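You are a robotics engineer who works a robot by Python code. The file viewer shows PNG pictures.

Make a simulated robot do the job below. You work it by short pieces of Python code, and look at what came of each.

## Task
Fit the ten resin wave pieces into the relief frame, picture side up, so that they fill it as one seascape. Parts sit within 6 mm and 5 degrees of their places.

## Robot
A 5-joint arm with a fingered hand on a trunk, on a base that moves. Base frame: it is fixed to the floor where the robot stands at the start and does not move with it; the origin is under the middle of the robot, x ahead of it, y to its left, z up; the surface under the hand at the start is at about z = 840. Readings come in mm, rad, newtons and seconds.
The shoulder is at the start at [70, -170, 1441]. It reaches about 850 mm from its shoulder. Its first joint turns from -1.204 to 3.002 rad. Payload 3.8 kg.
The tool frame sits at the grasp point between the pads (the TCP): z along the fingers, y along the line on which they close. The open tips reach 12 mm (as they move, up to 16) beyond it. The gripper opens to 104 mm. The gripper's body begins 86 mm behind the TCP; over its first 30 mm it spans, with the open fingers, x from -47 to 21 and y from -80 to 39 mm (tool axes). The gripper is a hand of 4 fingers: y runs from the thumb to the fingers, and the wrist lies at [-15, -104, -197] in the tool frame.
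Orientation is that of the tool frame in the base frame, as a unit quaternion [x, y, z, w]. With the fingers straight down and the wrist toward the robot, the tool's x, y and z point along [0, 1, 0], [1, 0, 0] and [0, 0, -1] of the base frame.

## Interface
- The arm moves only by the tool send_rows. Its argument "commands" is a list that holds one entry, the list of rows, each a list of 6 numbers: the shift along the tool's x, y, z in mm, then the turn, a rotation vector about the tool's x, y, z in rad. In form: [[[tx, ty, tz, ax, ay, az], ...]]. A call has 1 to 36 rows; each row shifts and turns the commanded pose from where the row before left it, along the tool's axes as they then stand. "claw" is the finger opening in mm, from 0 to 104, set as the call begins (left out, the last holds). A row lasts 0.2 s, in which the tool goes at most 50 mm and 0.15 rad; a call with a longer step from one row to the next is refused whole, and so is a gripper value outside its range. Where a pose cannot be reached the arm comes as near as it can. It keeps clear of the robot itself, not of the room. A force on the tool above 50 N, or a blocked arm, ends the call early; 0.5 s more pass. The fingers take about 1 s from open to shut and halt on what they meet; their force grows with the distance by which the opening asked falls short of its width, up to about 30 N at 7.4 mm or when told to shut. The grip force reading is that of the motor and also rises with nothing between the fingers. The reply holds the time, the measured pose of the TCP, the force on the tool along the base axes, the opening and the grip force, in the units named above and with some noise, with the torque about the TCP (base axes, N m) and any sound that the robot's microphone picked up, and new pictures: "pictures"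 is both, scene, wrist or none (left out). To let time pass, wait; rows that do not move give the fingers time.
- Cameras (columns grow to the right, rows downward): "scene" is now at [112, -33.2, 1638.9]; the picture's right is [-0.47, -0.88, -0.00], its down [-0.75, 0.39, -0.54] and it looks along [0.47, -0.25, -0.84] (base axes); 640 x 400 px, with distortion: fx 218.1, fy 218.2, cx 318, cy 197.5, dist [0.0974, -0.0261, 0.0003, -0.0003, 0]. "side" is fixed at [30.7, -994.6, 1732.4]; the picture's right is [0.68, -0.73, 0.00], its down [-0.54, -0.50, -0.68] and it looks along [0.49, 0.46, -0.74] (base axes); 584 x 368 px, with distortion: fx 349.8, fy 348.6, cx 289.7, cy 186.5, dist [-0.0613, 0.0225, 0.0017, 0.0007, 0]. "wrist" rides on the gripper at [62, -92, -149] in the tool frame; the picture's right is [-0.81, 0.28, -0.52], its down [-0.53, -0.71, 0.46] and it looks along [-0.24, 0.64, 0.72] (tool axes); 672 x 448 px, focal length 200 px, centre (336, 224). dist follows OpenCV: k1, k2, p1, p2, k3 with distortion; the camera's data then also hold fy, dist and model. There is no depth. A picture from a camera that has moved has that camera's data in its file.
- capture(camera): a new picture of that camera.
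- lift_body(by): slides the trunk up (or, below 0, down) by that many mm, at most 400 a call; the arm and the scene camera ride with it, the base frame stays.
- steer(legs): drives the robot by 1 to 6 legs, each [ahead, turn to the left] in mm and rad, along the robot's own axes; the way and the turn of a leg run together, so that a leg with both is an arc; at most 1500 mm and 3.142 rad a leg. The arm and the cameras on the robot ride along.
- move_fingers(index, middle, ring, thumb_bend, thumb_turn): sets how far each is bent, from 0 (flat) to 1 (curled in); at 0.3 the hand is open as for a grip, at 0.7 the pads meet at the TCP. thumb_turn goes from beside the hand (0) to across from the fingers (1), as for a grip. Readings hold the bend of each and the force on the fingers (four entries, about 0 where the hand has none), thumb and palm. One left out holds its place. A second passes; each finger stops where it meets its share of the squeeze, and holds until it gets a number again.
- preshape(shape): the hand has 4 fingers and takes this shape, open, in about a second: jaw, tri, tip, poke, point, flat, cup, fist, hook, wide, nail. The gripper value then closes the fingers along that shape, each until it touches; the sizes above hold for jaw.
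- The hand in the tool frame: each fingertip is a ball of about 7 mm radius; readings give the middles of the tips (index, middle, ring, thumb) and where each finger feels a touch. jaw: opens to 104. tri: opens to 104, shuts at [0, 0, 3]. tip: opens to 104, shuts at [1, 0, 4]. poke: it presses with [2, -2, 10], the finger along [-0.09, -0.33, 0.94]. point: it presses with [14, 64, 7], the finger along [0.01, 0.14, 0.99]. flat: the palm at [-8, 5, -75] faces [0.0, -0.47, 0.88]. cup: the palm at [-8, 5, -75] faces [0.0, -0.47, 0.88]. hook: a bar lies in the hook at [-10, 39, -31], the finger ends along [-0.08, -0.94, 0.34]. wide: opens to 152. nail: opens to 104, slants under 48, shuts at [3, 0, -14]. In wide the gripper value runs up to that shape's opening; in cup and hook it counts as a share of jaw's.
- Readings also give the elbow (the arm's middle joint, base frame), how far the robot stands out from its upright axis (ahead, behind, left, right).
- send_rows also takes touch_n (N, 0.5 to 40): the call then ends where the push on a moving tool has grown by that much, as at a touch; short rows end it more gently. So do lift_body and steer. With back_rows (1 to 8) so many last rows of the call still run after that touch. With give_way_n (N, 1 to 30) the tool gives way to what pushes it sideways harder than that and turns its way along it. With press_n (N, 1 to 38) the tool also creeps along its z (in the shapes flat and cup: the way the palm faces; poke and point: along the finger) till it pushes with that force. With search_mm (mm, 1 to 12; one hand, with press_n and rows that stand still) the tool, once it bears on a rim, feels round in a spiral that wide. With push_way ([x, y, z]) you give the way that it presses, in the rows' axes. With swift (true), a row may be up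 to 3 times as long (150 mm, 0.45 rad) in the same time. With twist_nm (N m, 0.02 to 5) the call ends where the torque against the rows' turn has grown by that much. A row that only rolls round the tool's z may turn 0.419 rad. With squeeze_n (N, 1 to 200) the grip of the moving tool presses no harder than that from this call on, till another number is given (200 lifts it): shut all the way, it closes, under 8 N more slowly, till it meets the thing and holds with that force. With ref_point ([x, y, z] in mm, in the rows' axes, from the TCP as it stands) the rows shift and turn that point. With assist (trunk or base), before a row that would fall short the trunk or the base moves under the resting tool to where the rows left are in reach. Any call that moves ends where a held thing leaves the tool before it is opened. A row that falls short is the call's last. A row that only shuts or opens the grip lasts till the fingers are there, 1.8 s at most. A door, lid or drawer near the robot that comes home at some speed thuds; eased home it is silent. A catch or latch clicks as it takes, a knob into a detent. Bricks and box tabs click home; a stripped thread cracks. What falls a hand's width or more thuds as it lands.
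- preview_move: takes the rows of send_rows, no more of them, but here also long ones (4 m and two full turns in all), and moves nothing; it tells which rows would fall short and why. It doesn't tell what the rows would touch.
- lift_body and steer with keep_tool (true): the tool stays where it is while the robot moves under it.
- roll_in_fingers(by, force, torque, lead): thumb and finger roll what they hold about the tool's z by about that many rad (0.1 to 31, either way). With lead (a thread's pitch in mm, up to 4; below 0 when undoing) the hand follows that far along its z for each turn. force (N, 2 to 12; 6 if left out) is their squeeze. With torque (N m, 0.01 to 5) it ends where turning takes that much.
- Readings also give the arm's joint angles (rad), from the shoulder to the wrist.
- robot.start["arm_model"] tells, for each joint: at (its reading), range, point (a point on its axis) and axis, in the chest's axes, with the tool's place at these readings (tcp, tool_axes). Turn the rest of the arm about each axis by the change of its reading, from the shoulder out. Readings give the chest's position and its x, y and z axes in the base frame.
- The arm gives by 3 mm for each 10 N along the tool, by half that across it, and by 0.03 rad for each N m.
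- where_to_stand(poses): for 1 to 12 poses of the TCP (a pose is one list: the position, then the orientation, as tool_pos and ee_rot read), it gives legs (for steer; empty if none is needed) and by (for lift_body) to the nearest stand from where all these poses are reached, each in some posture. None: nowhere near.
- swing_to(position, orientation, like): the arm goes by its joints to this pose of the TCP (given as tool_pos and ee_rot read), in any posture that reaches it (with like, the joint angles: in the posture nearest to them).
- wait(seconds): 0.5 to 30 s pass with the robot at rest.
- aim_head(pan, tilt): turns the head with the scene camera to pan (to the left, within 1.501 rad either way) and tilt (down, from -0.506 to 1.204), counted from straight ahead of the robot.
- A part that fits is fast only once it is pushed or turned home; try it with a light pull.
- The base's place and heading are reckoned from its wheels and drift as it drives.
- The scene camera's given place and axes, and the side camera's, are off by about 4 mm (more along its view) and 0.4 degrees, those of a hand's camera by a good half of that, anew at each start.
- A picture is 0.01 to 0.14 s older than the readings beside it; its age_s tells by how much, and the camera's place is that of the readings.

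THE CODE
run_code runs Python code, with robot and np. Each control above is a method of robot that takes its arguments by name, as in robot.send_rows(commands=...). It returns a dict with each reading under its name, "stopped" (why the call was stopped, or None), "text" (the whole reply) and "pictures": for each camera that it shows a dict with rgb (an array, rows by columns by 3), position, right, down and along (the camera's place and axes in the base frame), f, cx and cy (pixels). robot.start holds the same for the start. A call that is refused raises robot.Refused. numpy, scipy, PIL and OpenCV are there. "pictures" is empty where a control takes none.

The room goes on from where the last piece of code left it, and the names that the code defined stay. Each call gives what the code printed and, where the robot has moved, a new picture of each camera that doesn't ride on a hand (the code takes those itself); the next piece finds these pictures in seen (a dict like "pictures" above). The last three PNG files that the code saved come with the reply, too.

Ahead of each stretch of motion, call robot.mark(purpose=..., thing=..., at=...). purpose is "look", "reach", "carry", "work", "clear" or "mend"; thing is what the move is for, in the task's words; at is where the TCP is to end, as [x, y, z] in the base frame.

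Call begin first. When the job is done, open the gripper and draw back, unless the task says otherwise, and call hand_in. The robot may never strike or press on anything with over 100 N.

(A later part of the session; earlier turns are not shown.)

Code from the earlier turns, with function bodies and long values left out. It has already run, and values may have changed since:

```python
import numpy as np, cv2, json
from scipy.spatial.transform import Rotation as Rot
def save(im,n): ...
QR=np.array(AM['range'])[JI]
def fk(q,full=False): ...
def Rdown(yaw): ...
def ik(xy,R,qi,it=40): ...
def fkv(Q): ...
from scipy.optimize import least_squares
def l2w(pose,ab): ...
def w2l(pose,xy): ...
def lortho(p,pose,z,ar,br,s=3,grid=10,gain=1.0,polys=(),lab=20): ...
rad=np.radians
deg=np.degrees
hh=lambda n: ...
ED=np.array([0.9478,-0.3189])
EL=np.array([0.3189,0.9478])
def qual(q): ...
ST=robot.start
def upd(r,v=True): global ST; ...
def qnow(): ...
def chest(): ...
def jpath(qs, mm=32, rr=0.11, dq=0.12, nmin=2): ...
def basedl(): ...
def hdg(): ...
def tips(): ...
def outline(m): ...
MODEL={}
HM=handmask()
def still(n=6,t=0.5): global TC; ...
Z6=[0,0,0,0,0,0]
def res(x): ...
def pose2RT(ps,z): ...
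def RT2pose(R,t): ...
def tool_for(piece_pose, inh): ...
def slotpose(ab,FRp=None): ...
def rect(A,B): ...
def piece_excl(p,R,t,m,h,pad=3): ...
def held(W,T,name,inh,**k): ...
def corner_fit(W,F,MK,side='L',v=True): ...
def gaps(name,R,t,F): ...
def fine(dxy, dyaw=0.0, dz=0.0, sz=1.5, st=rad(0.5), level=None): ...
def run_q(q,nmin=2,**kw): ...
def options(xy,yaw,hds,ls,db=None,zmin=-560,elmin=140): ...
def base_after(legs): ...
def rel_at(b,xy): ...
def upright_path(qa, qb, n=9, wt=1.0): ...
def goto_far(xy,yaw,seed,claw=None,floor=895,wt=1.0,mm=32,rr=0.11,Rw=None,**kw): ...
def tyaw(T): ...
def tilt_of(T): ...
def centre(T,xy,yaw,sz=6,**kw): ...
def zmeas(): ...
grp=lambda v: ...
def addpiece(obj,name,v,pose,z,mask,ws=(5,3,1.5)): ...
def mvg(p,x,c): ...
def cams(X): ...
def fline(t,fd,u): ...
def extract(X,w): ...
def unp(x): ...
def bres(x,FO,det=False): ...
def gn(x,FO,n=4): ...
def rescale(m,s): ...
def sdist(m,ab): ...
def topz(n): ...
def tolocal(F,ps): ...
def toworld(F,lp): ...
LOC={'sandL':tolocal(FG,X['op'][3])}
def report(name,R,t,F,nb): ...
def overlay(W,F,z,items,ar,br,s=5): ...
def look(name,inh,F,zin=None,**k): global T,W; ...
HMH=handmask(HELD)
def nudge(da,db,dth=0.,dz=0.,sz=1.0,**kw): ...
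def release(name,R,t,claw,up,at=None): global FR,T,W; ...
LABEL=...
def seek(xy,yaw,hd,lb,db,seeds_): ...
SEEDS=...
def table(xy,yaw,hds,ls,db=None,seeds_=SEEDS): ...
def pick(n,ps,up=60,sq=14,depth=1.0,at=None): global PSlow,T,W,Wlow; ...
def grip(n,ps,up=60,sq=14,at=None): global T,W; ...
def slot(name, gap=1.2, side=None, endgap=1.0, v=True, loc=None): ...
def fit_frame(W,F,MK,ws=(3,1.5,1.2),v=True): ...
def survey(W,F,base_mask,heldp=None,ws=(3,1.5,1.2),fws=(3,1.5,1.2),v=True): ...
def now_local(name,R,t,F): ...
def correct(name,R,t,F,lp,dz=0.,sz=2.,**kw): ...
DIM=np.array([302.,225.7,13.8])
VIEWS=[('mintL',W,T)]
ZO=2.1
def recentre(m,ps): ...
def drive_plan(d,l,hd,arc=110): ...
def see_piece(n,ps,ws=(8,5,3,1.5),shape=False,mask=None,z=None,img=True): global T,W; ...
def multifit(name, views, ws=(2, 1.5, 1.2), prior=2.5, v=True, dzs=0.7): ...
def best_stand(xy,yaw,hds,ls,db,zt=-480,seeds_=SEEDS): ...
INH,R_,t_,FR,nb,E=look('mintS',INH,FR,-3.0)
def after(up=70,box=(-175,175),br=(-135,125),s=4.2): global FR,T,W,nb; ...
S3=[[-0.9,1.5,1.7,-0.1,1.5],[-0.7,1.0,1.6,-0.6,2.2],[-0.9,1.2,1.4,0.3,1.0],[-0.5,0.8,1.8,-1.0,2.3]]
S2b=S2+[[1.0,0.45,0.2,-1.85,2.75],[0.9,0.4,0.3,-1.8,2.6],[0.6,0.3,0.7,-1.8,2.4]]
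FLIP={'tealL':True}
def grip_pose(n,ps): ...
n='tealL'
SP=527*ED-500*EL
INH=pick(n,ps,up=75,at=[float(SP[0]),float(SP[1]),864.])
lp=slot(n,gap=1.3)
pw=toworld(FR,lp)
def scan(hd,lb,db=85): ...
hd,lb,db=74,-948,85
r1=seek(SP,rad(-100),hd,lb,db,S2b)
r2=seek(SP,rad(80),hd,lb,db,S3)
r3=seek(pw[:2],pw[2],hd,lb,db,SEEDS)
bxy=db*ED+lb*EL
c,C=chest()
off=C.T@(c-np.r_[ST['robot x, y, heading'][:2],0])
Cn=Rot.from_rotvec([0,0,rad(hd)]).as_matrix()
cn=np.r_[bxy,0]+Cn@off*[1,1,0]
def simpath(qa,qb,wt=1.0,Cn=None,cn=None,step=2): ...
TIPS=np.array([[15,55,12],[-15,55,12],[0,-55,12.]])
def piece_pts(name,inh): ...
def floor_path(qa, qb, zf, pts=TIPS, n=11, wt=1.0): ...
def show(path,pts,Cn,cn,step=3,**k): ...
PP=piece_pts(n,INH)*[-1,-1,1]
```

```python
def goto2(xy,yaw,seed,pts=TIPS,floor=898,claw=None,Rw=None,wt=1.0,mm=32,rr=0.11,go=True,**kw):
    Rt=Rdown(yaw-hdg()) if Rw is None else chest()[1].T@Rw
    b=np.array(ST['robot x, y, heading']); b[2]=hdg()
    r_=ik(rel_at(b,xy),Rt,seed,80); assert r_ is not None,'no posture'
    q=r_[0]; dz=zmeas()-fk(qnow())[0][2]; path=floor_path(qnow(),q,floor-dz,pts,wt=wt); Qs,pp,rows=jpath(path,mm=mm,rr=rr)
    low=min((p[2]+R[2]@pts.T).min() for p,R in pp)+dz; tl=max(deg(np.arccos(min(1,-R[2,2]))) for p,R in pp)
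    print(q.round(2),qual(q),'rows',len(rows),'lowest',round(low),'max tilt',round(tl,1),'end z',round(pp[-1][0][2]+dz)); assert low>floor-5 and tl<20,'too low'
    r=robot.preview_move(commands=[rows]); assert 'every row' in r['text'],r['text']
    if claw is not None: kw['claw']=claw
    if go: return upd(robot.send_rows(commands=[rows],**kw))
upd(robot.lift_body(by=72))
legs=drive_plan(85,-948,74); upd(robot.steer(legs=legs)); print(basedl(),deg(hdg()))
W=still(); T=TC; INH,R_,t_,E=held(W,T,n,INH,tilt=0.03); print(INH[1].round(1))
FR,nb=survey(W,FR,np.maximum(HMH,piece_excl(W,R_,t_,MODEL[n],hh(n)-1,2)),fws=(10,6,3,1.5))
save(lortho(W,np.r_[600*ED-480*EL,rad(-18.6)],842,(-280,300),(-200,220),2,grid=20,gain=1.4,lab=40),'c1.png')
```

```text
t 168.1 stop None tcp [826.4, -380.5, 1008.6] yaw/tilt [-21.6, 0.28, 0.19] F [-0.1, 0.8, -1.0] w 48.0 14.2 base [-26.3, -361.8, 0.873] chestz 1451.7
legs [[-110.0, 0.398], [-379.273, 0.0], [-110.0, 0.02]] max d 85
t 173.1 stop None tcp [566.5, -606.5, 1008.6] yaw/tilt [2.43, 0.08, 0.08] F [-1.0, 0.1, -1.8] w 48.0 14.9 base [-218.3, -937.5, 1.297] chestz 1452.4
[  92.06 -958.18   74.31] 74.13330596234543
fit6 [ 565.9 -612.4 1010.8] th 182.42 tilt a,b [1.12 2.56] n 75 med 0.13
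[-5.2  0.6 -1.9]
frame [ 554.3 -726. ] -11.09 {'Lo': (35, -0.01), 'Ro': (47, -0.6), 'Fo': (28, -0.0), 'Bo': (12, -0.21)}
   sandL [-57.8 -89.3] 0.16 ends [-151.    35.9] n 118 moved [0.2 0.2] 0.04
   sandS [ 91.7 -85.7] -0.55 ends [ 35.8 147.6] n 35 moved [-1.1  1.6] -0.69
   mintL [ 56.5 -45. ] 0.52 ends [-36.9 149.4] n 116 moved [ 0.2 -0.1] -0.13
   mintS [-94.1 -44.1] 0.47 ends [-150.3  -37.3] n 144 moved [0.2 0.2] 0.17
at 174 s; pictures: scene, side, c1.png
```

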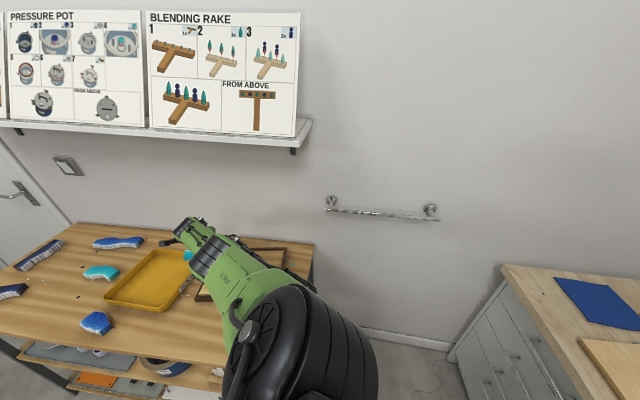

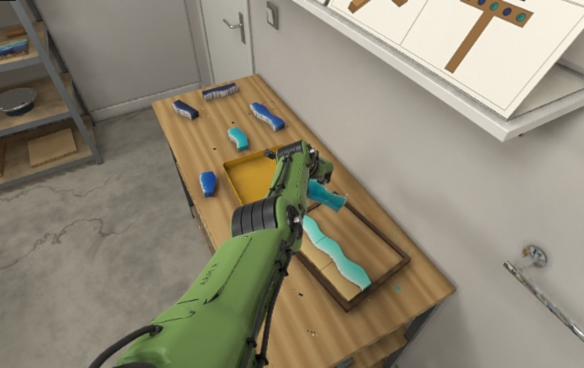

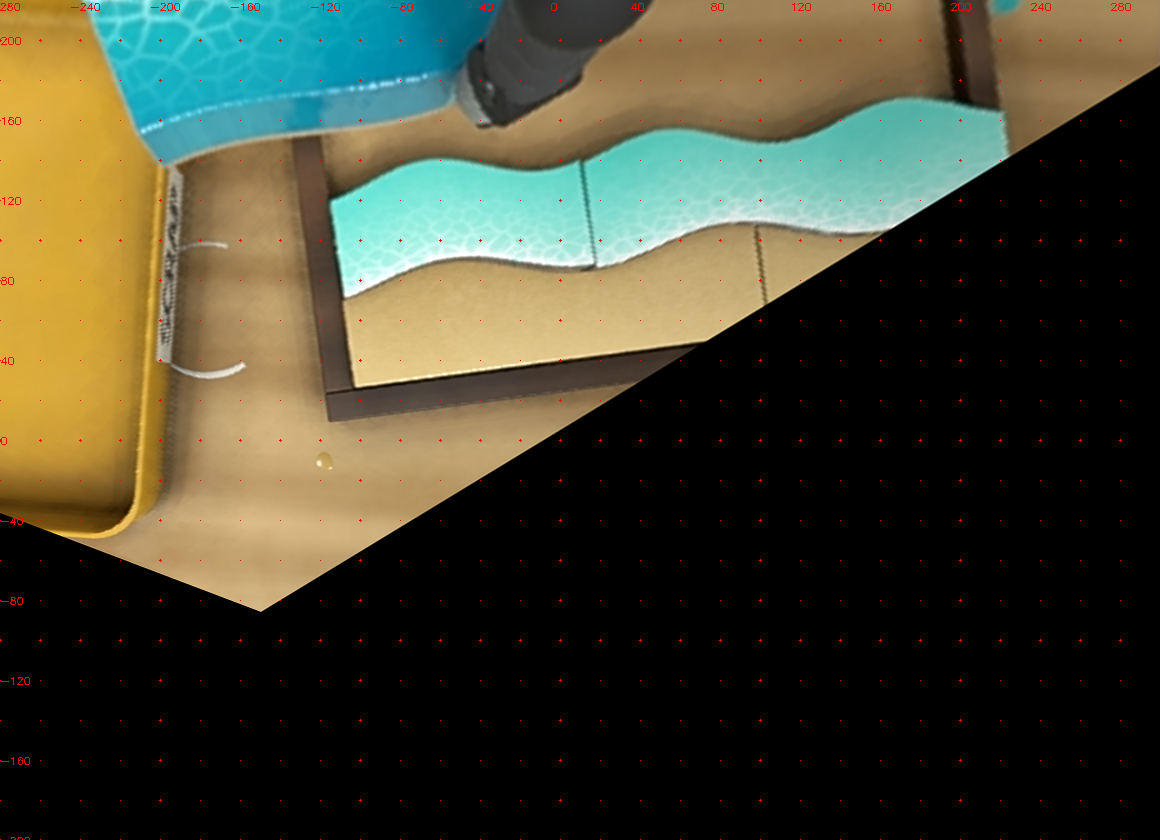

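```python
db,lb=basedl()[:2]; hd=deg(hdg())
for a in (-10,0,10,20,30,40,50):
    xy=l2w(FR,[a,-227]); o=[]
    for yw_ in (-105,-100,-95,-90):
        r1=seek(xy,rad(yw_),hd,lb,db,S2b); r2=seek(xy,rad(yw_+180),hd,lb,db,S3)
        o.append(f"{yw_}: "+' | '.join('-' if r is None else f"{r[1]['z']}/{r[1]['sv']:.2f}/m{r[1]['mg']:.1f}" for r in (r1,r2)))
    print(a,round(xy@ED),round(xy@EL),'   '.join(o))
pw=toworld(FR,lp); print(seek(pw[:2],pw[2],hd,lb,db,SEEDS))
```

```text
-10 531 -531 -105: - | -414/0.33/m0.2   -100: -558/0.15/m0.1 | -414/0.35/m0.2   -95: - | -412/0.38/m0.2   -90: -554/0.11/m0.2 | -410/0.39/m0.2
0 532 -541 -105: - | -422/0.32/m0.2   -100: - | -421/0.35/m0.2   -95: - | -420/0.37/m0.2   -90: - | -418/0.39/m0.2
10 533 -551 -105: - | -429/0.32/m0.2   -100: - | -429/0.34/m0.2   -95: - | -428/0.37/m0.2   -90: - | -426/0.39/m0.2
20 534 -561 -105: - | -437/0.32/m0.2   -100: - | -437/0.34/m0.2   -95: - | -435/0.37/m0.2   -90: - | -433/0.39/m0.2
30 536 -571 -105: - | -444/0.31/m0.2   -100: - | -444/0.34/m0.2   -95: - | -443/0.37/m0.2   -90: - | -441/0.39/m0.2
40 537 -581 -105: - | -452/0.31/m0.2   -100: - | -452/0.34/m0.2   -95: - | -450/0.36/m0.2   -90: - | -448/0.39/m0.2
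50 538 -591 -105: - | -460/0.31/m0.2   -100: - | -459/0.34/m0.2   -95: - | -458/0.36/m0.2   -90: - | -455/0.39/m0.2
(array([ 0.683,  0.744,  0.469, -0.953,  1.062]), {'z': -460, 'sv': np.float64(0.145), 'mg': np.float64(0.43), 'el': 285})
at 174 s; pictures: none, as the robot has not moved
```

```python
for a in (-50,-40,-30,-20):
    xy=l2w(FR,[a,-227]); o=[]
    for yw_ in (-105,-100,-95,-90):
        r1=seek(xy,rad(yw_),hd,lb,db,S2b); r2=seek(xy,rad(yw_+180),hd,lb,db,S3)
        o.append(f"{yw_}: "+' | '.join('-' if r is None else f"{r[1]['z']}/{r[1]['sv']:.2f}/m{r[1]['mg']:.1f}" for r in (r1,r2)))
    print(a,round(xy@ED),round(xy@EL),'   '.join(o))
```

```text
-50 525 -491 -105: -495/0.14/m0.2 | -385/0.35/m0.2   -100: -498/0.12/m0.2 | -382/0.37/m0.2   -95: - | -379/0.38/m0.2   -90: - | -376/0.39/m0.3
-40 527 -501 -105: -510/0.15/m0.1 | -392/0.34/m0.2   -100: -517/0.13/m0.2 | -390/0.36/m0.2   -95: -508/0.10/m0.1 | -388/0.38/m0.2   -90: - | -385/0.39/m0.3
-30 528 -511 -105: - | -400/0.34/m0.2   -100: -532/0.14/m0.2 | -398/0.36/m0.2   -95: -530/0.11/m0.2 | -396/0.38/m0.2   -90: - | -393/0.39/m0.2
-20 529 -521 -105: - | -407/0.33/m0.2   -100: -546/0.14/m0.2 | -406/0.36/m0.2   -95: -547/0.12/m0.3 | -404/0.38/m0.2   -90: -533/0.11/m0.1 | -401/0.39/m0.2
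at 174 s; pictures: none, as the robot has not moved
```

```python
SP=l2w(FR,[-40,-228]); robot.mark(purpose='carry',thing=LABEL[n],at=[float(SP[0]),float(SP[1]),863.])
goto2(SP,rad(-100),[0.8,0.45,0.31,-1.73,2.62],piece_pts(n,INH),floor=898,rr=0.1)
W=still(); T=TC; INH,R_,t_,E=held(W,T,n,INH,tilt=0.03); print(INH[1].round(1))
o=l2w(RT2pose(R_,t_),outline(MODEL[n])); print('d range',(o@ED).min().round(1),(o@ED).max().round(1),'gap to frame',(-DIM[1]/2-DIM[2]-w2l(FR,o)[:,1].max()).round(1))
save(lortho(W,np.r_[600*ED-480*EL,rad(-18.6)],842,(-180,300),(-220,120),2.5,grid=20,gain=1.4,lab=40,polys=[w2l(np.r_[600*ED-480*EL,rad(-18.6)],o)]),'c1.png')
```

```text
[ 0.8   0.44  0.35 -1.77  2.63] {'z': -518, 'sv': np.float64(0.127), 'mg': np.float64(0.23), 'el': 323} rows 25 lowest 902 max tilt 3.3 end z 934
t 179.1 stop None tcp [337.3, -639.3, 935.6] yaw/tilt [-99.87, -0.34, 0.03] F [-0.6, -0.1, -2.2] w 48.3 14.0 base [-218.3, -937.5, 1.297] chestz 1451.8
fit6 [ 332.7 -637.1  938.5] th 80.27 tilt a,b [1.   0.52] n 78 med 0.1
[-5.7 -0.5 -2.8]
d range 428.7 608.7 gap to frame 19.5
at 180 s; pictures: scene, side, c1.png
```

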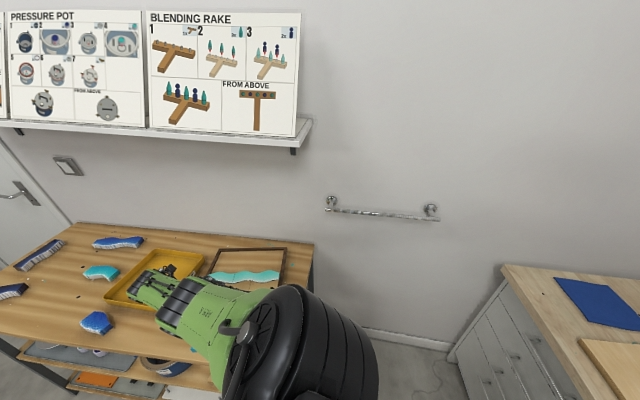

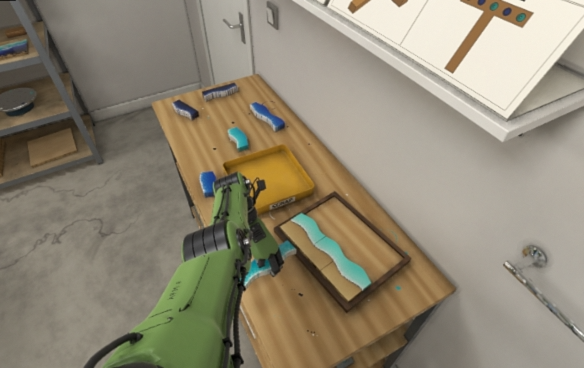

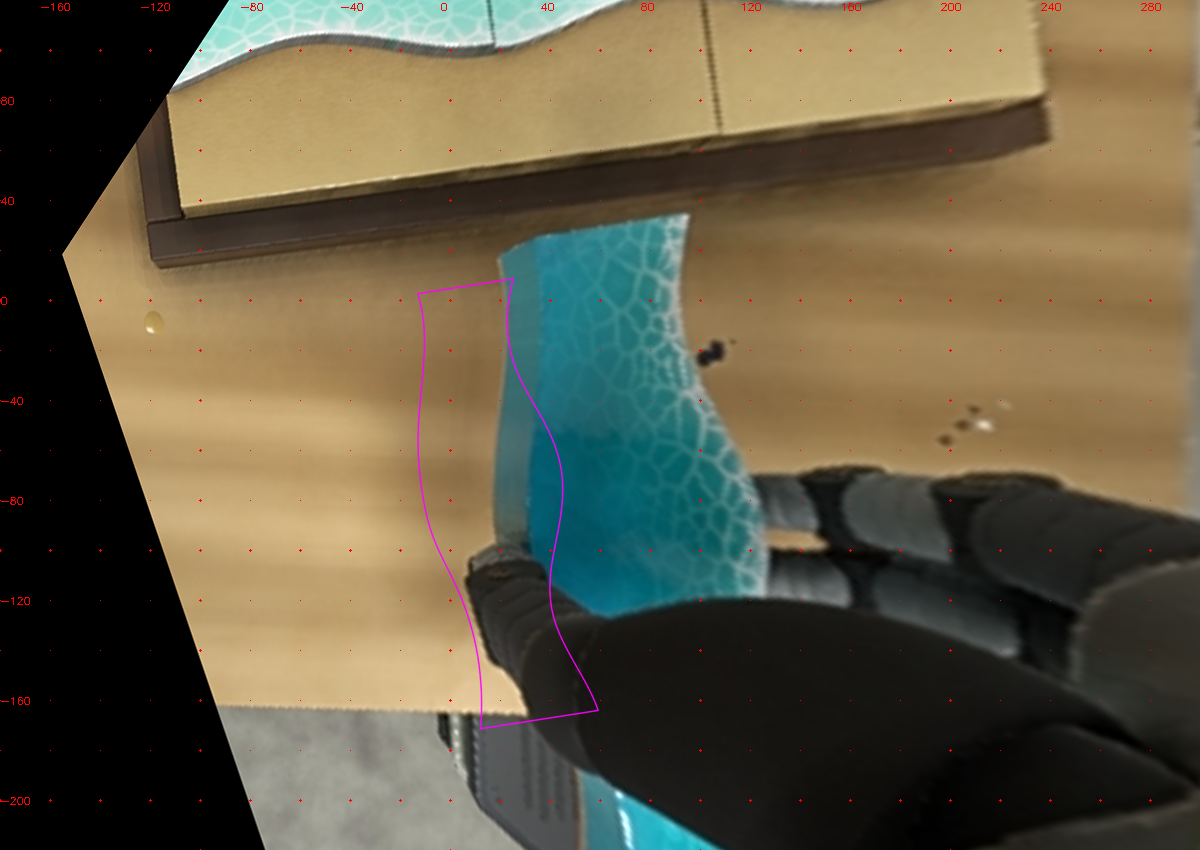

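```python
upd(robot.lift_body(by=-64)); print(zmeas())
upd(robot.lift_body(by=float(862.0-zmeas()),touch_n=2)); print(zmeas())
W=still(); T=TC; INH,R_,t_,E=held(W,T,n,INH,tilt=0.03); print(INH[1].round(1),ST['ft_force'])
```

```text
t 180.9 stop None tcp [338.5, -640.2, 870.6] yaw/tilt [-99.98, -0.23, 0.02] F [0.6, 0.5, -1.5] w 47.8 13.7 base [-218.3, -937.5, 1.297] chestz 1389.0
903.1738780215017
t 182.5 stop the force on the tool changed by as much as was asked; the commanded pose is now the measured one tcp [338.7, -640.5, 863.8] yaw/tilt [-99.98, -0.22, 0.13] F [0.5, 0.7, -0.8] w 48.0 13.7 base [-218.3, -937.5, 1.297] chestz 1380.1
899.7738780215016
fit6 [ 332.9 -638.9  865.1] th 80.4 tilt a,b [0.23 0.19] n 79 med 0.09
[-5.3 -0.4 -2.5] [0.5, 0.5, -2.2]
at 183 s; pictures: scene, side
```

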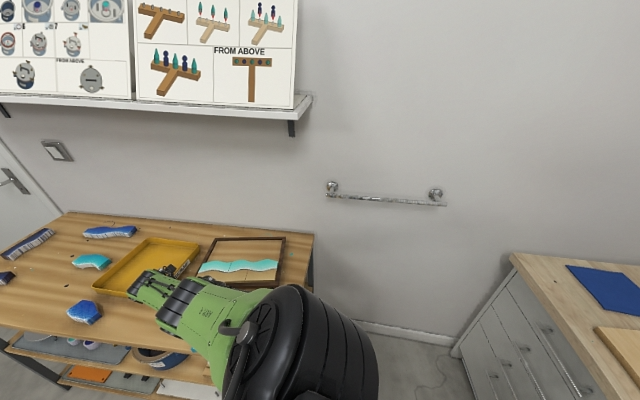

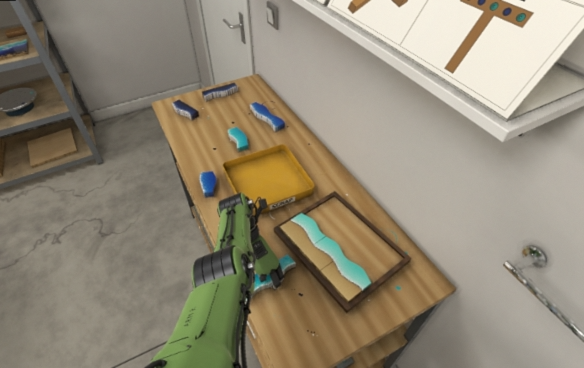

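```python
def zmeas():
    z=ST['tool_pos'][2]; return float((z+TC[0][2])/2 if abs(TC[0][2]-z)<1.8 else z)
robot.mark(purpose='clear',thing=LABEL[n],at=[338.,-640.,935.])
upd(robot.send_rows(commands=[[Z6]],claw=74))
upd(robot.lift_body(by=72))
ps,m=see_piece(n,RT2pose(R_,t_),(4,2,1.5))
FLIP[n]=False; g,yw,wd=grip_pose(n,ps); print(g,deg(yw),wd)
goto2(g,yw,[-0.91,1.81,1.71,-0.08,1.73],TIPS,floor=895,rr=0.13,go=False)
```

```text
t 184.2 stop None tcp [338.9, -640.4, 863.8] yaw/tilt [-99.98, -0.23, 0.02] F [-0.2, -0.1, 0.7] w 76.2 0.2 base [-218.3, -937.5, 1.297] chestz 1380.1
t 185.7 stop None tcp [337.6, -639.9, 933.4] yaw/tilt [-99.98, -0.21, 0.25] F [0.9, 0.0, -0.4] w 76.1 0.0 base [-218.3, -937.5, 1.297] chestz 1451.7
fit [ 334.7 -637.7] 80.21 z 866.1 n 86 med|r| 0.19 L [175.8]
  to go [0.4 1.5] 0.1 width 55.5 z 933.9
[ 339.575 -638.796] 80.21315803976123 55.822157200745714
[-0.91  1.86  1.72 -0.09  1.78] {'z': -387, 'sv': np.float64(0.367), 'mg': np.float64(0.24), 'el': 424} rows 33 lowest 894 max tilt 7.9 end z 1063
at 186 s; pictures: scene, side, c1.png
```

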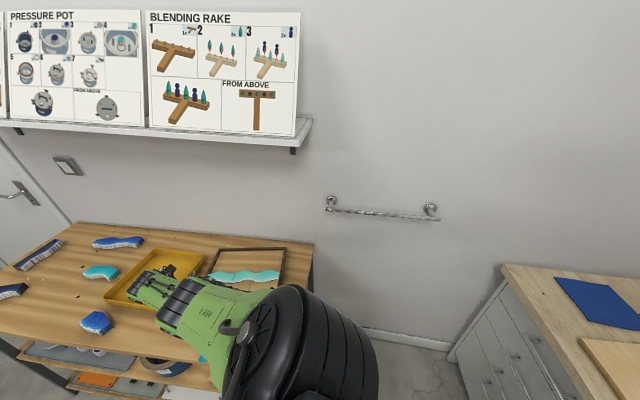

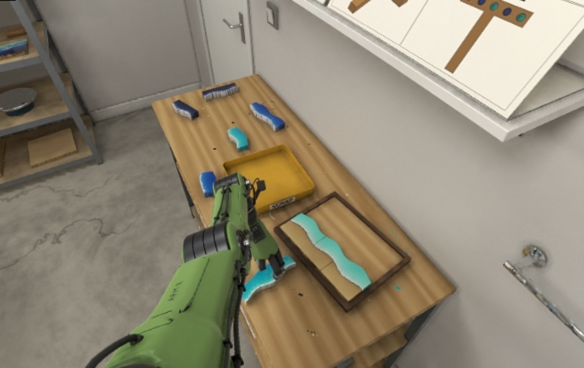

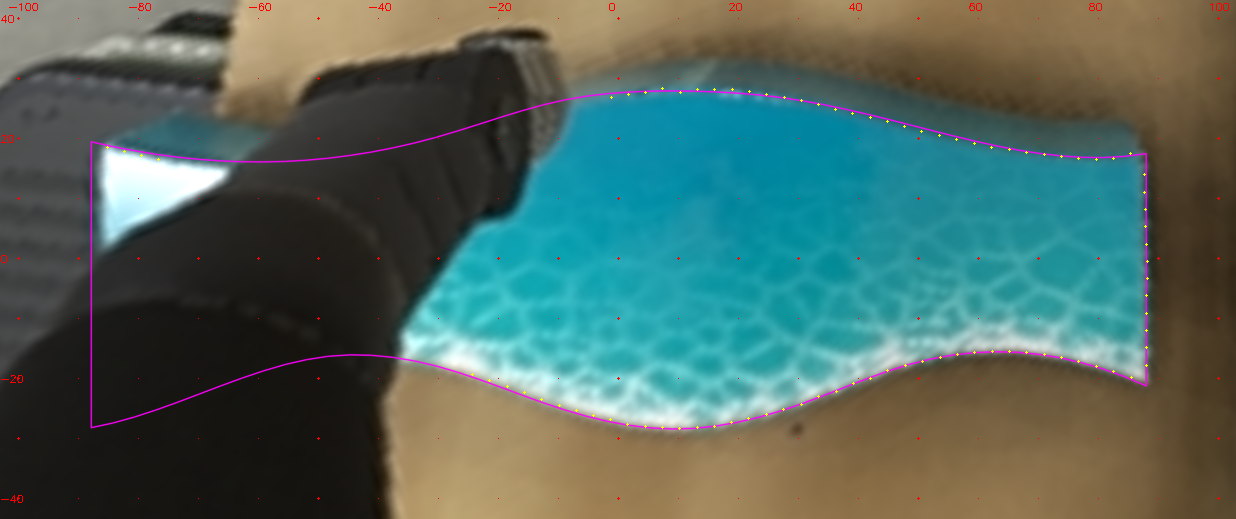

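```python
robot.mark(purpose='reach',thing=LABEL[n],at=[float(g[0]),float(g[1]),863.])
goto2(g,yw,[-0.91,1.81,1.71,-0.08,1.73],TIPS,floor=897,rr=0.13)
assert ST['stopped'] is None and np.linalg.norm(np.array(ST['tool_pos'][:2])-g)<12
upd(robot.lift_body(by=float(897-ST['tool_pos'][2])))
ps,m=see_piece(n,ps,(8,5,3,1.5),shape=True)
```

```text
[-0.91  1.86  1.72 -0.09  1.78] {'z': -387, 'sv': np.float64(0.367), 'mg': np.float64(0.24), 'el': 424} rows 33 lowest 896 max tilt 8.0 end z 1063
t 193.3 stop None tcp [339.5, -636.5, 1064.8] yaw/tilt [80.24, 0.01, 0.11] F [-0.1, 0.7, 0.7] w 76.1 0.0 base [-218.3, -937.5, 1.297] chestz 1452.2
t 195.8 stop None tcp [339.8, -635.2, 896.2] yaw/tilt [80.24, -0.1, 0.12] F [-0.3, -0.1, -0.3] w 76.1 0.0 base [-218.3, -937.5, 1.297] chestz 1283.3
fit [ 333.6 -638.2] 80.17 z 866.1 n 85 med|r| 0.23 L [175.8]
fit [ 332.9 -638.2] 80.07 z 866.1 n 87 med|r| 0.05 L [174.2]
  to go [-3.4 -4.1] -0.1 width 55.8 z 896.7
at 196 s; pictures: scene, side, c1.png
```

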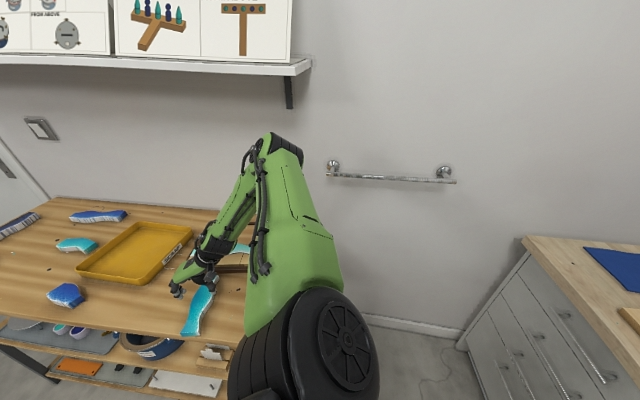

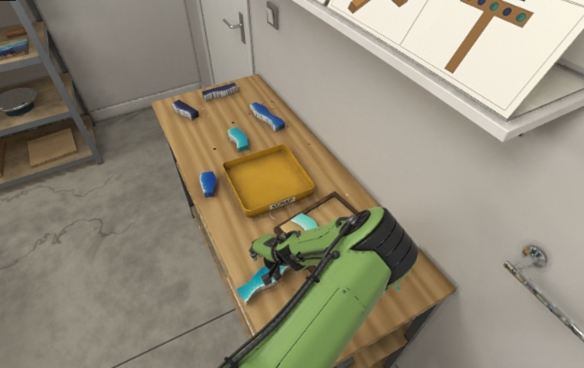

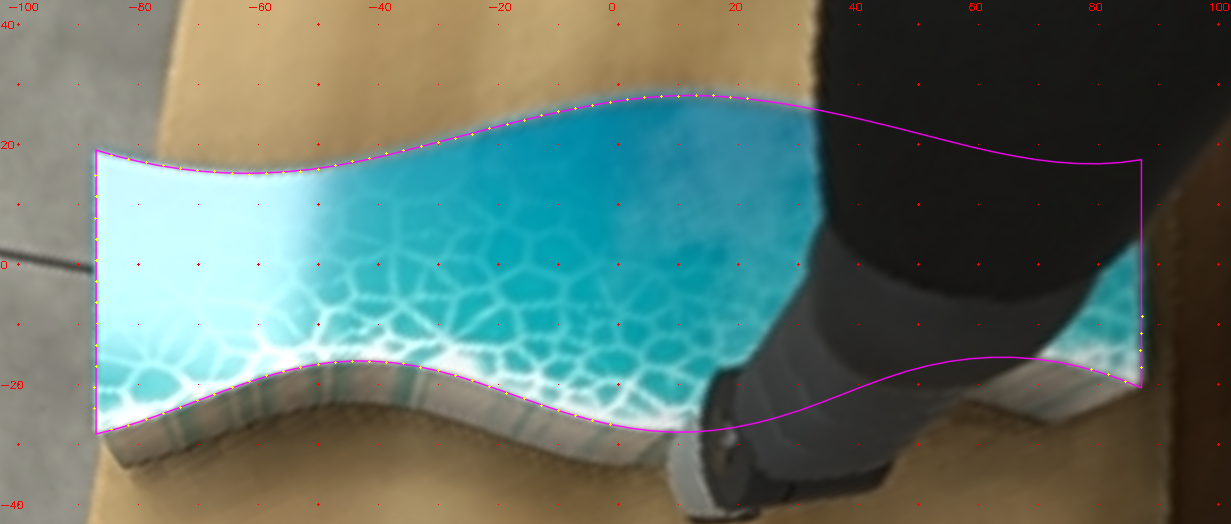

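```python
vv=[v for v in VIEWS if v[0]=='tealL_t']; print(len(vv))
p_a=[np.r_[822.5,-385.8,rad(158.2)],np.r_[824.3,-385.9,rad(158.7)],np.r_[824.6,-385.2,rad(158.8)],np.r_[334.7,-637.7,rad(80.2)],ps]
m,pss,zs=multifit(n,[(v[1],p,840+ZO+hh(n),HM) for v,p in zip(vv,p_a)]); MODEL[n],ps=recentre(m,pss[-1]); print({k:v.round(1).tolist() for k,v in MODEL[n].items()})
g,yw,wd=grip_pose(n,ps); centre(T,g,yw)
ps,m=see_piece(n,ps,(3,2,1.5),img=False)
INH=pick(n,ps,up=175)
```

```text
5
tealL L [175.2] n [90, 80, 75, 87, 88] dz [ 0.1  0.4  0.8 -0.6 -0.9] centroid [0.3 0. ]
{'a': [-87.8, 87.4], 'f': [-28.1, -21.7, -16.3, -18.1, -24.8, -28.3, -24.6, -17.5, -15.8, -21.2], 'b': [19.3, 15.7, 16.4, 20.8, 25.6, 28.1, 26.6, 22.0, 17.8, 17.5]}
fine dz -3.3 tilt [ 0.01 -0.01] xy err [0. 0.]
t 197.0 stop None tcp [338.4, -640.7, 894.1] yaw/tilt [80.13, 0.01, 0.11] F [0.7, 0.1, 0.4] w 76.1 0.0 base [-218.3, -937.5, 1.297] chestz 1283.3
fit [ 332.4 -637.7] 80.34 z 866.1 n 80 med|r| 0.06 L [175.2]
  to go [-0.6  0.6] 0.2 width 55.7 z 894.4
t 198.4 stop None tcp [337.5, -639.1, 860.4] yaw/tilt [80.24, -0.1, 0.12] F [-0.6, 0.4, -0.4] w 76.1 0.0 base [-218.3, -937.5, 1.297] chestz 1252.1
fit [ 331.5 -639.7] 80.43 z 866.1 n 78 med|r| 0.21 L [175.2]
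  to go [-0.3 -0.6] 0.2 width 55.7 z 861.2
t 200.4 stop None tcp [336.1, -640.8, 861.1] yaw/tilt [80.24, -0.09, 0.24] F [0.3, -0.6, -0.7] w 55.2 5.2 base [-218.3, -937.5, 1.297] chestz 1251.7
tips [[9.1, 29.7, 5.0], [-8.9, 33.7, 3.9], [-25.0, -7.9, -55.0], [0.3, -38.1, 2.7]] bend [0.52, 0.49, 0.95, 0.47, 1.0] ff [0.7, 0.1, 0.1, 0.1, 0.3, 0.0]
fit [ 331.4 -641. ] 80.18 z 865.1 n 82 med|r| 0.1 L [175.2]
  inh [ 5.  -1.5 -4.2]
t 203.5 stop None tcp [338.7, -640.6, 1036.6] yaw/tilt [80.24, 0.11, -0.01] F [0.1, -0.9, -1.3] w 48.7 14.1 base [-218.3, -937.5, 1.297] chestz 1428.3
fit6 [ 331.8 -640.3 1039.3] th 80.84 tilt a,b [ 0.22 -0.1 ] n 80 med 0.09
  inh [ 5.2 -1.5 -3.3] F [0.5, -0.6, -2.3]
tips [[9.3, 28.8, 3.9], [-8.1, 31.3, 2.7], [-24.8, -3.3, -65.2], [0.2, -35.7, 3.1]] bend [0.53, 0.52, 1.0, 0.51, 1.0] ff [7.6, 5.8, 0.1, 0.1, 13.3, 0.1]
at 204 s; pictures: scene, side, c1.png
```

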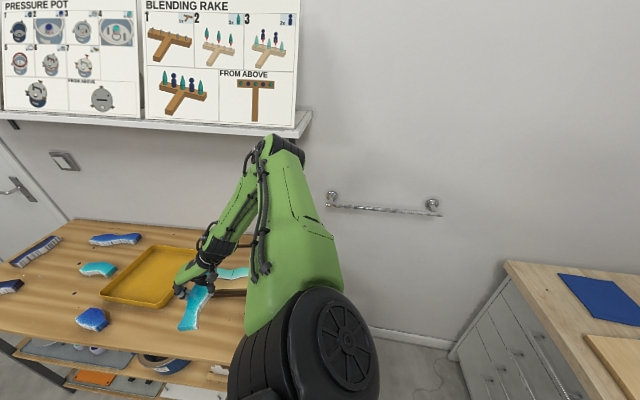

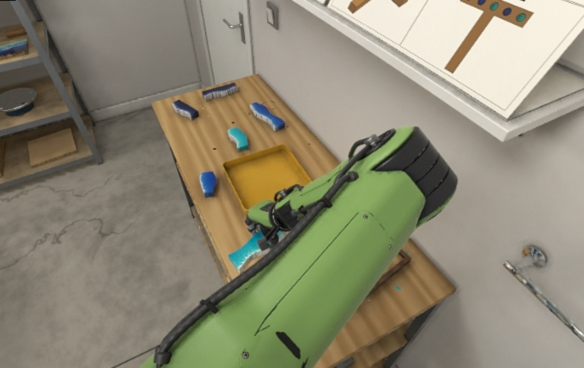

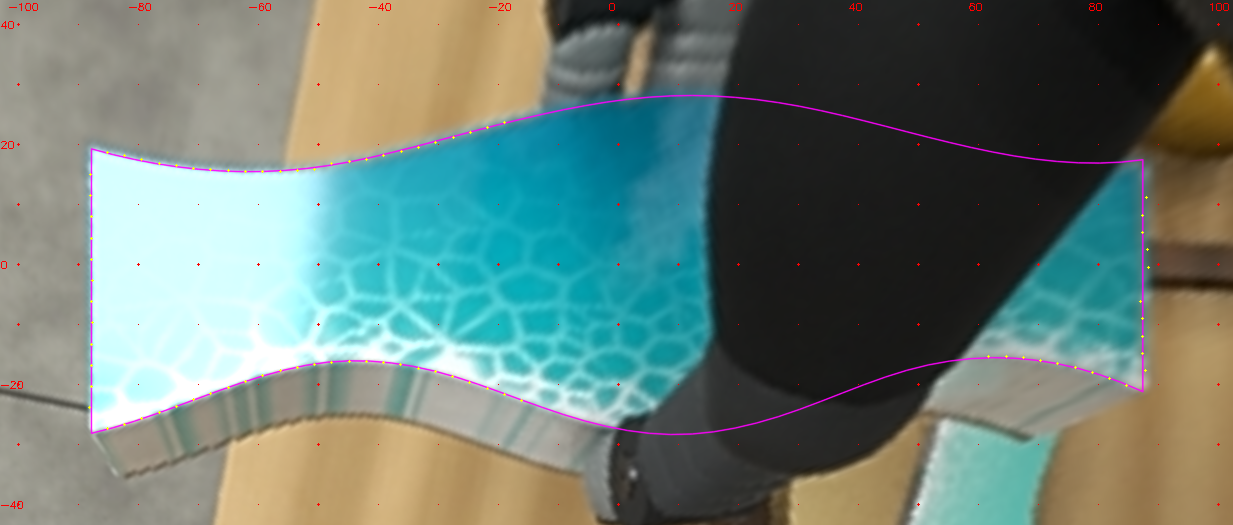

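```python
lp=slot(n,gap=1.3); xy,Rw=tool_for(toworld(FR,lp),INH)
goto2(xy,0,[0.68,0.74,0.47,-0.95,1.06],piece_pts(n,INH),floor=898,Rw=Rw,rr=0.1)
INH,R_,t_,FR,nb,E=look(n,INH,FR,None,fws=(8,4,2,1.5))
print(now_local(n,R_,t_,FR),lp)
save(overlay(W,FR,topz('mintL'),[(k,nb[k]) for k in nb if k[:4]=='mint'],(-175,175),(-135,125),4),'c1.png')
```

```text
slot [-62.2   2. ] 0.03 front [2.2 2.1 2.  1.9 1.7 0.9 2.8 3.3] wall [1. 1.] mate None back 82.7
[ 0.68  0.74  0.45 -0.94  1.07] {'z': -465, 'sv': np.float64(0.145), 'mg': np.float64(0.42), 'el': 289} rows 26 lowest 897 max tilt 11.5 end z 961
t 209.5 stop None tcp [568.8, -667.6, 961.2] yaw/tilt [-11.52, 0.02, 0.16] F [-0.3, -0.2, -2.9] w 48.7 13.7 base [-218.3, -937.5, 1.297] chestz 1428.3
fit6 [ 567.4 -662.9  966.8] th -10.52 tilt a,b [-0.07 -2.35] n 76 med 0.14
  inh [ 4.7 -1.6 -4.3] tcp [ 568.1 -667.9  962.6] F [0.2, -0.1, -2.9]
frame [ 554.  -725.2] -11.21 {'Lo': (38, 0.0), 'Ro': (40, 0.13), 'Fo': (24, 0.06), 'Bo': (22, 0.64)}
   sandL [-57.4 -89.1] 0.14 ends [-150.6   36.3] n 134 moved [0.6 0.4] 0.02
   sandS [ 92.4 -86.1] -1.18 ends [ 36.6 148.3] n 72 moved [-0.4  1.2] -1.33
   mintL [ 56.6 -44.5] 0.68 ends [-36.8 149.5] n 135 moved [0.3 0.4] 0.03
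   mintS [-94.6 -43.8] 0.69 ends [-150.8  -37.9] n 144 moved [-0.3  0.5] 0.4
   top  front [ 0.4  0.6  0.2 -0.   2.3  2.6  2.4] left [-0.8 -0.2] z [968.1 967.6]
   bot  front [ 0.2 -0.3 -0.7 -0.9  1.4  1.7  1.5] left [-0.8 -0.2] z [946.1 945.6]
[-63.743   0.617   0.012] [-62.171   1.988   0.   ]
at 210 s; pictures: scene, side, c1.png
```

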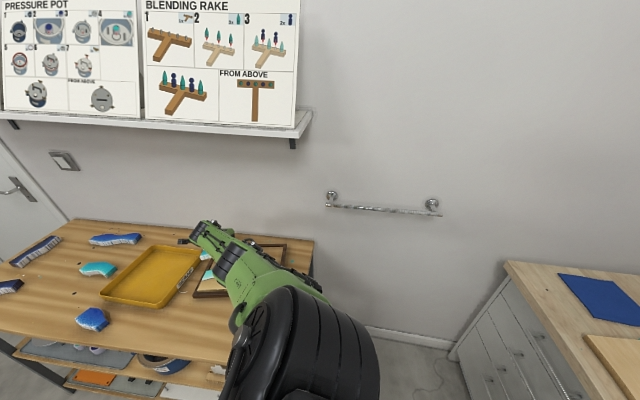

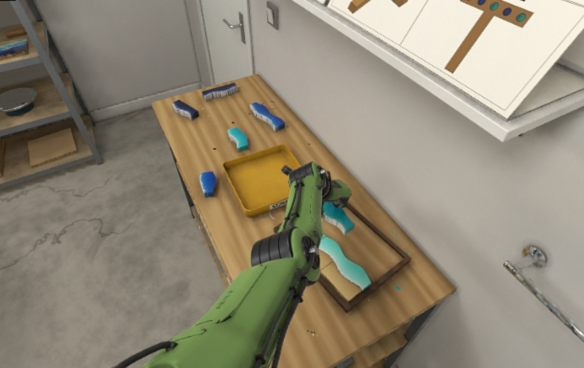

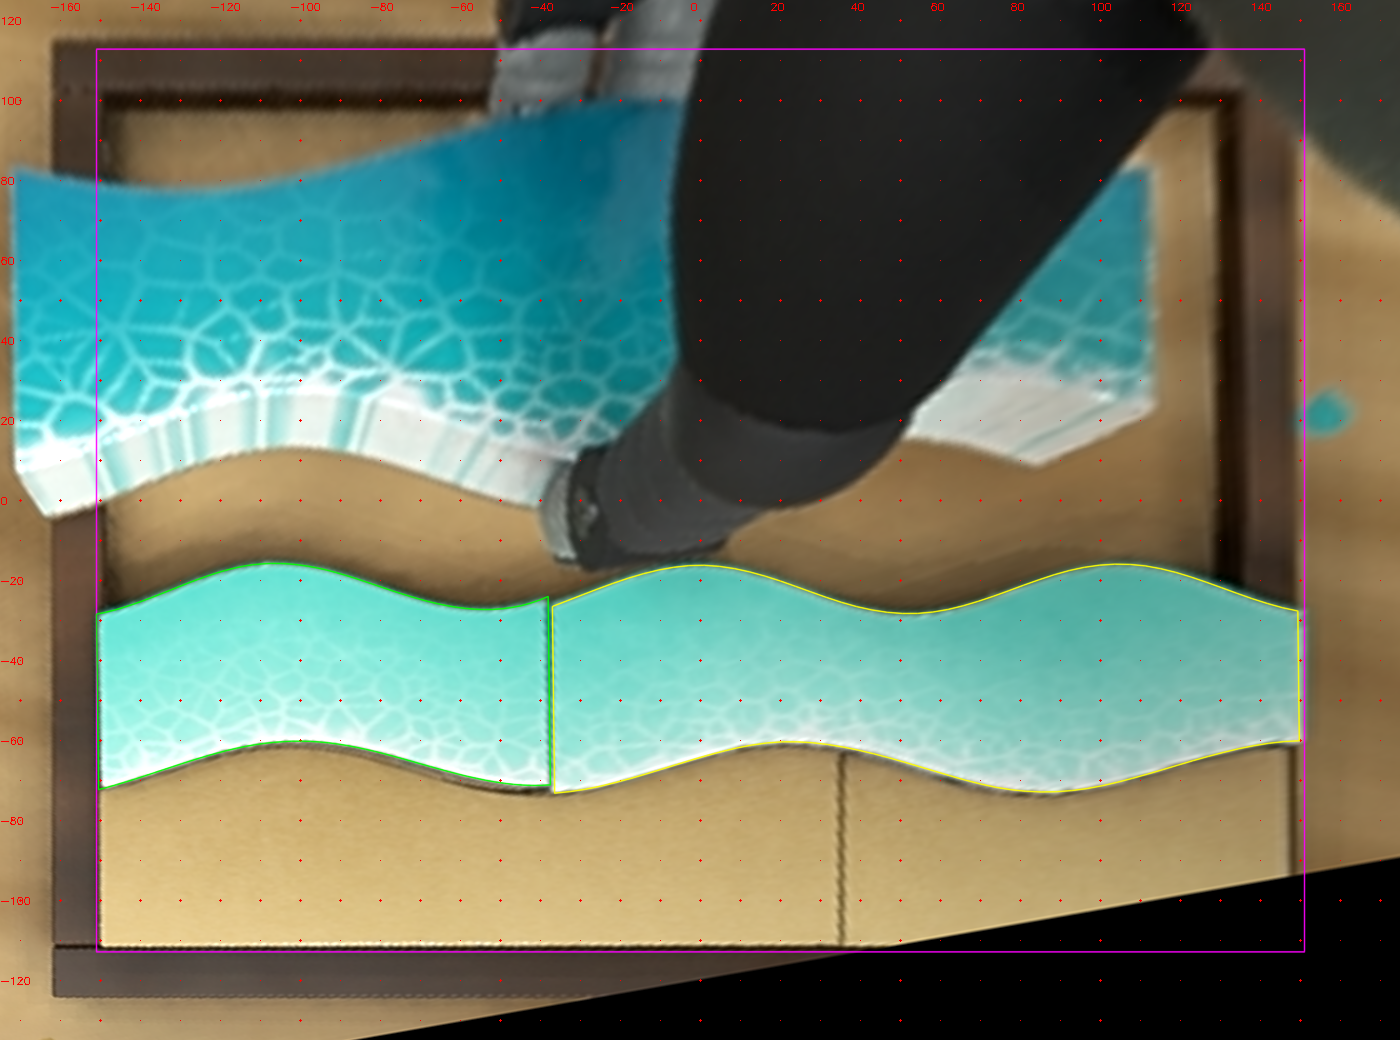

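```python
for k in ('mintL','mintS'): LOC[k]=(LOC[k]+tolocal(FR,nb[k]))/2
lp=slot(n,gap=1.3,endgap=1.3); correct(n,R_,t_,FR,lp,sz=6)
upd(robot.lift_body(by=float(902-ST['tool_pos'][2])))
INH,R_,t_,FR,nb,E=look(n,INH,FR,None,fws=(3,1.5,1.2)); print(now_local(n,R_,t_,FR),lp)
save(cv2.resize(np.clip(W['rgb'][100:420,100:560]*1.3,0,255).astype(np.uint8),None,fx=3,fy=3,interpolation=cv2.INTER_CUBIC),'c1.png')
```

```text
slot [-61.9   2.5] 0.11 front [2.4 2.1 2.3 2.3 1.9 0.8 3.1 3.7] wall [1.3 1.3] mate None back 82.2
  now [-63.7   0.6] 0.69 shift [1.9 1.9] -0.59
fine dz 0.7 tilt [ 0.01 -0.03] xy err [-0.  0.]
t 211.4 stop None tcp [570.8, -671.1, 963.2] yaw/tilt [-12.02, -0.07, 0.09] F [0.8, -0.1, -2.0] w 48.6 14.2 base [-218.3, -937.5, 1.297] chestz 1428.4
t 212.7 stop None tcp [571.1, -670.1, 903.2] yaw/tilt [-12.09, -0.07, 0.09] F [-1.5, -0.4, -1.7] w 48.6 14.1 base [-218.3, -937.5, 1.297] chestz 1367.1
fit6 [ 567.7 -664.9  907. ] th -11.07 tilt a,b [-0.03  0.42] n 80 med 0.06
  inh [ 4.8 -2.7 -4.7] tcp [ 569.4 -670.2  902.4] F [-0.8, -0.4, -2.9]
frame [ 554.6 -725.5] -11.1 {'Lo': (50, -0.01), 'Ro': (12, 0.42), 'Fo': (6, 0.42), 'Bo': (20, 0.78)}
   sandL [-57.3 -89.6] 0.07 ends [-150.6   36.3] n 100 moved [ 0.7 -0.1] -0.05
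   sandS [ 94.2 -86.8] -0.93 ends [ 38.3 150.1] n 72 moved [1.4 0.5] -1.08
   mintL [ 56.8 -45.2] 0.66 ends [-36.6 149.7] n 122 moved [ 0.4 -0.5] -0.0
   mintS [-93.9 -44.3] 0.34 ends [-150.1  -37.2] n 83 moved [ 0.6 -0.3] -0.15
   top  front [1.5 1.4 1.3 0.9 2.3 2.6 2.7] left [1.2 1.2] z [906.9 906.8]
   bot  front [1.7 1.5 1.5 1.1 2.4 2.8 2.8] left [1.2 1.2] z [884.9 884.8]
[-61.955   1.323   0.001] [-61.862   2.494   0.002]
at 213 s; pictures: scene, side, c1.png
```

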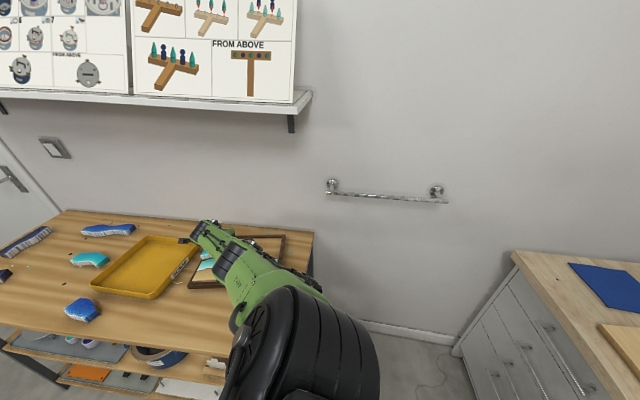

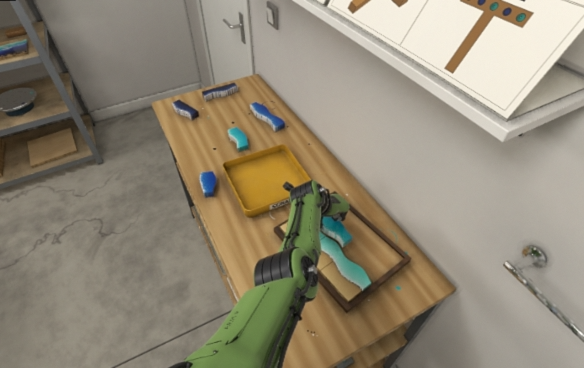

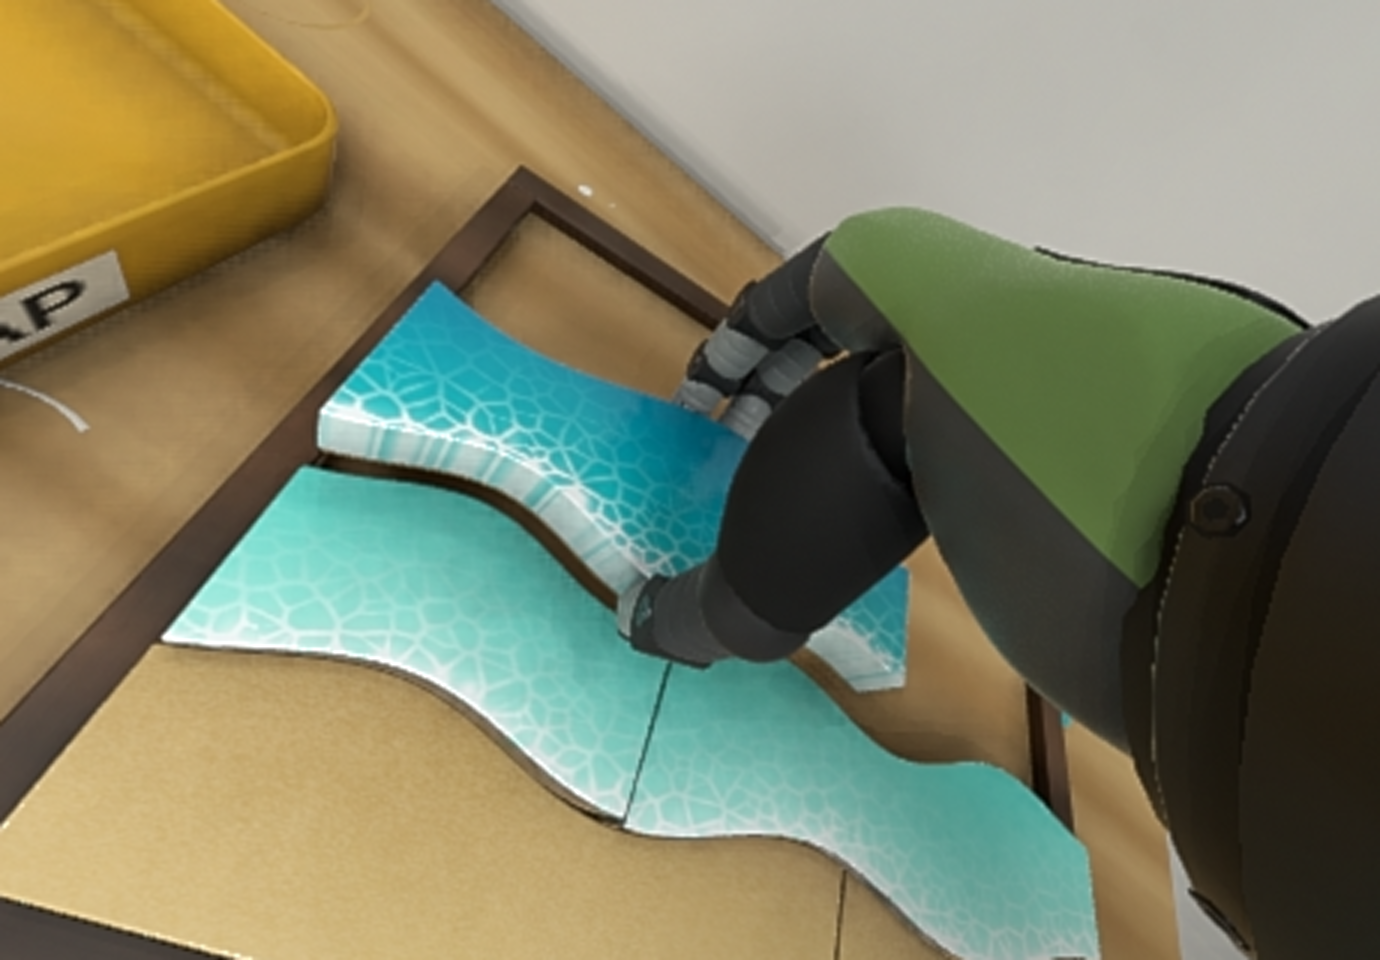

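```python
upd(robot.lift_body(by=float(890.4-zmeas()),touch_n=3))
INH,R_,t_,FR,nb,E=look(n,INH,FR,None,fws=(2,1.5,1.2)); print(now_local(n,R_,t_,FR),lp); tips()
```

```text
t 214.6 stop None tcp [569.5, -669.7, 890.3] yaw/tilt [-12.02, -0.07, 0.09] F [-0.3, -0.4, -2.0] w 48.6 13.8 base [-218.3, -937.5, 1.297] chestz 1354.8
fit6 [ 569.1 -665.5  895.4] th -11.0 tilt a,b [-0.21  0.44] n 83 med 0.06
  inh [ 4.7 -2.8 -4.9] tcp [ 570.8 -670.7  890.5] F [-0.3, 0.2, -1.6]
frame [ 554.5 -726. ] -11.2 {'Lo': (70, -0.0), 'Ro': (4, 1.16)}
   sandL [-57.2 -88.2] 0.08 ends [-150.5   36.4] n 93 moved [0.8 1.3] -0.04
   sandS [ 94.7 -85.4] -1.08 ends [ 38.8 150.6] n 71 moved [1.9 1.9] -1.22
   mintL [ 56.8 -43.8] 0.66 ends [-36.5 149.8] n 111 moved [0.4 0.9] -0.0
   mintS [-94.3 -42.9] 0.47 ends [-150.5  -37.6] n 83 moved [0.1 1.1] -0.02
   top  front [1.2 1.1 1.2 0.8 2.2 2.6 2.6] left [0.9 1. ] z [895.5 894.9]
   bot  front [1.4 1.3 1.3 0.9 2.4 2.8 2.8] left [0.8 1. ] z [873.5 872.9]
[-62.265   2.603   0.003] [-61.862   2.494   0.002]
tips [[9.3, 28.8, 3.9], [-8.1, 31.3, 2.7], [-24.8, -3.3, -65.2], [0.2, -35.7, 3.1]] bend [0.53, 0.52, 1.0, 0.51, 1.0] ff [7.3, 5.8, 0.1, 0.0, 13.0, 0.0]
at 215 s; pictures: scene, side
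```

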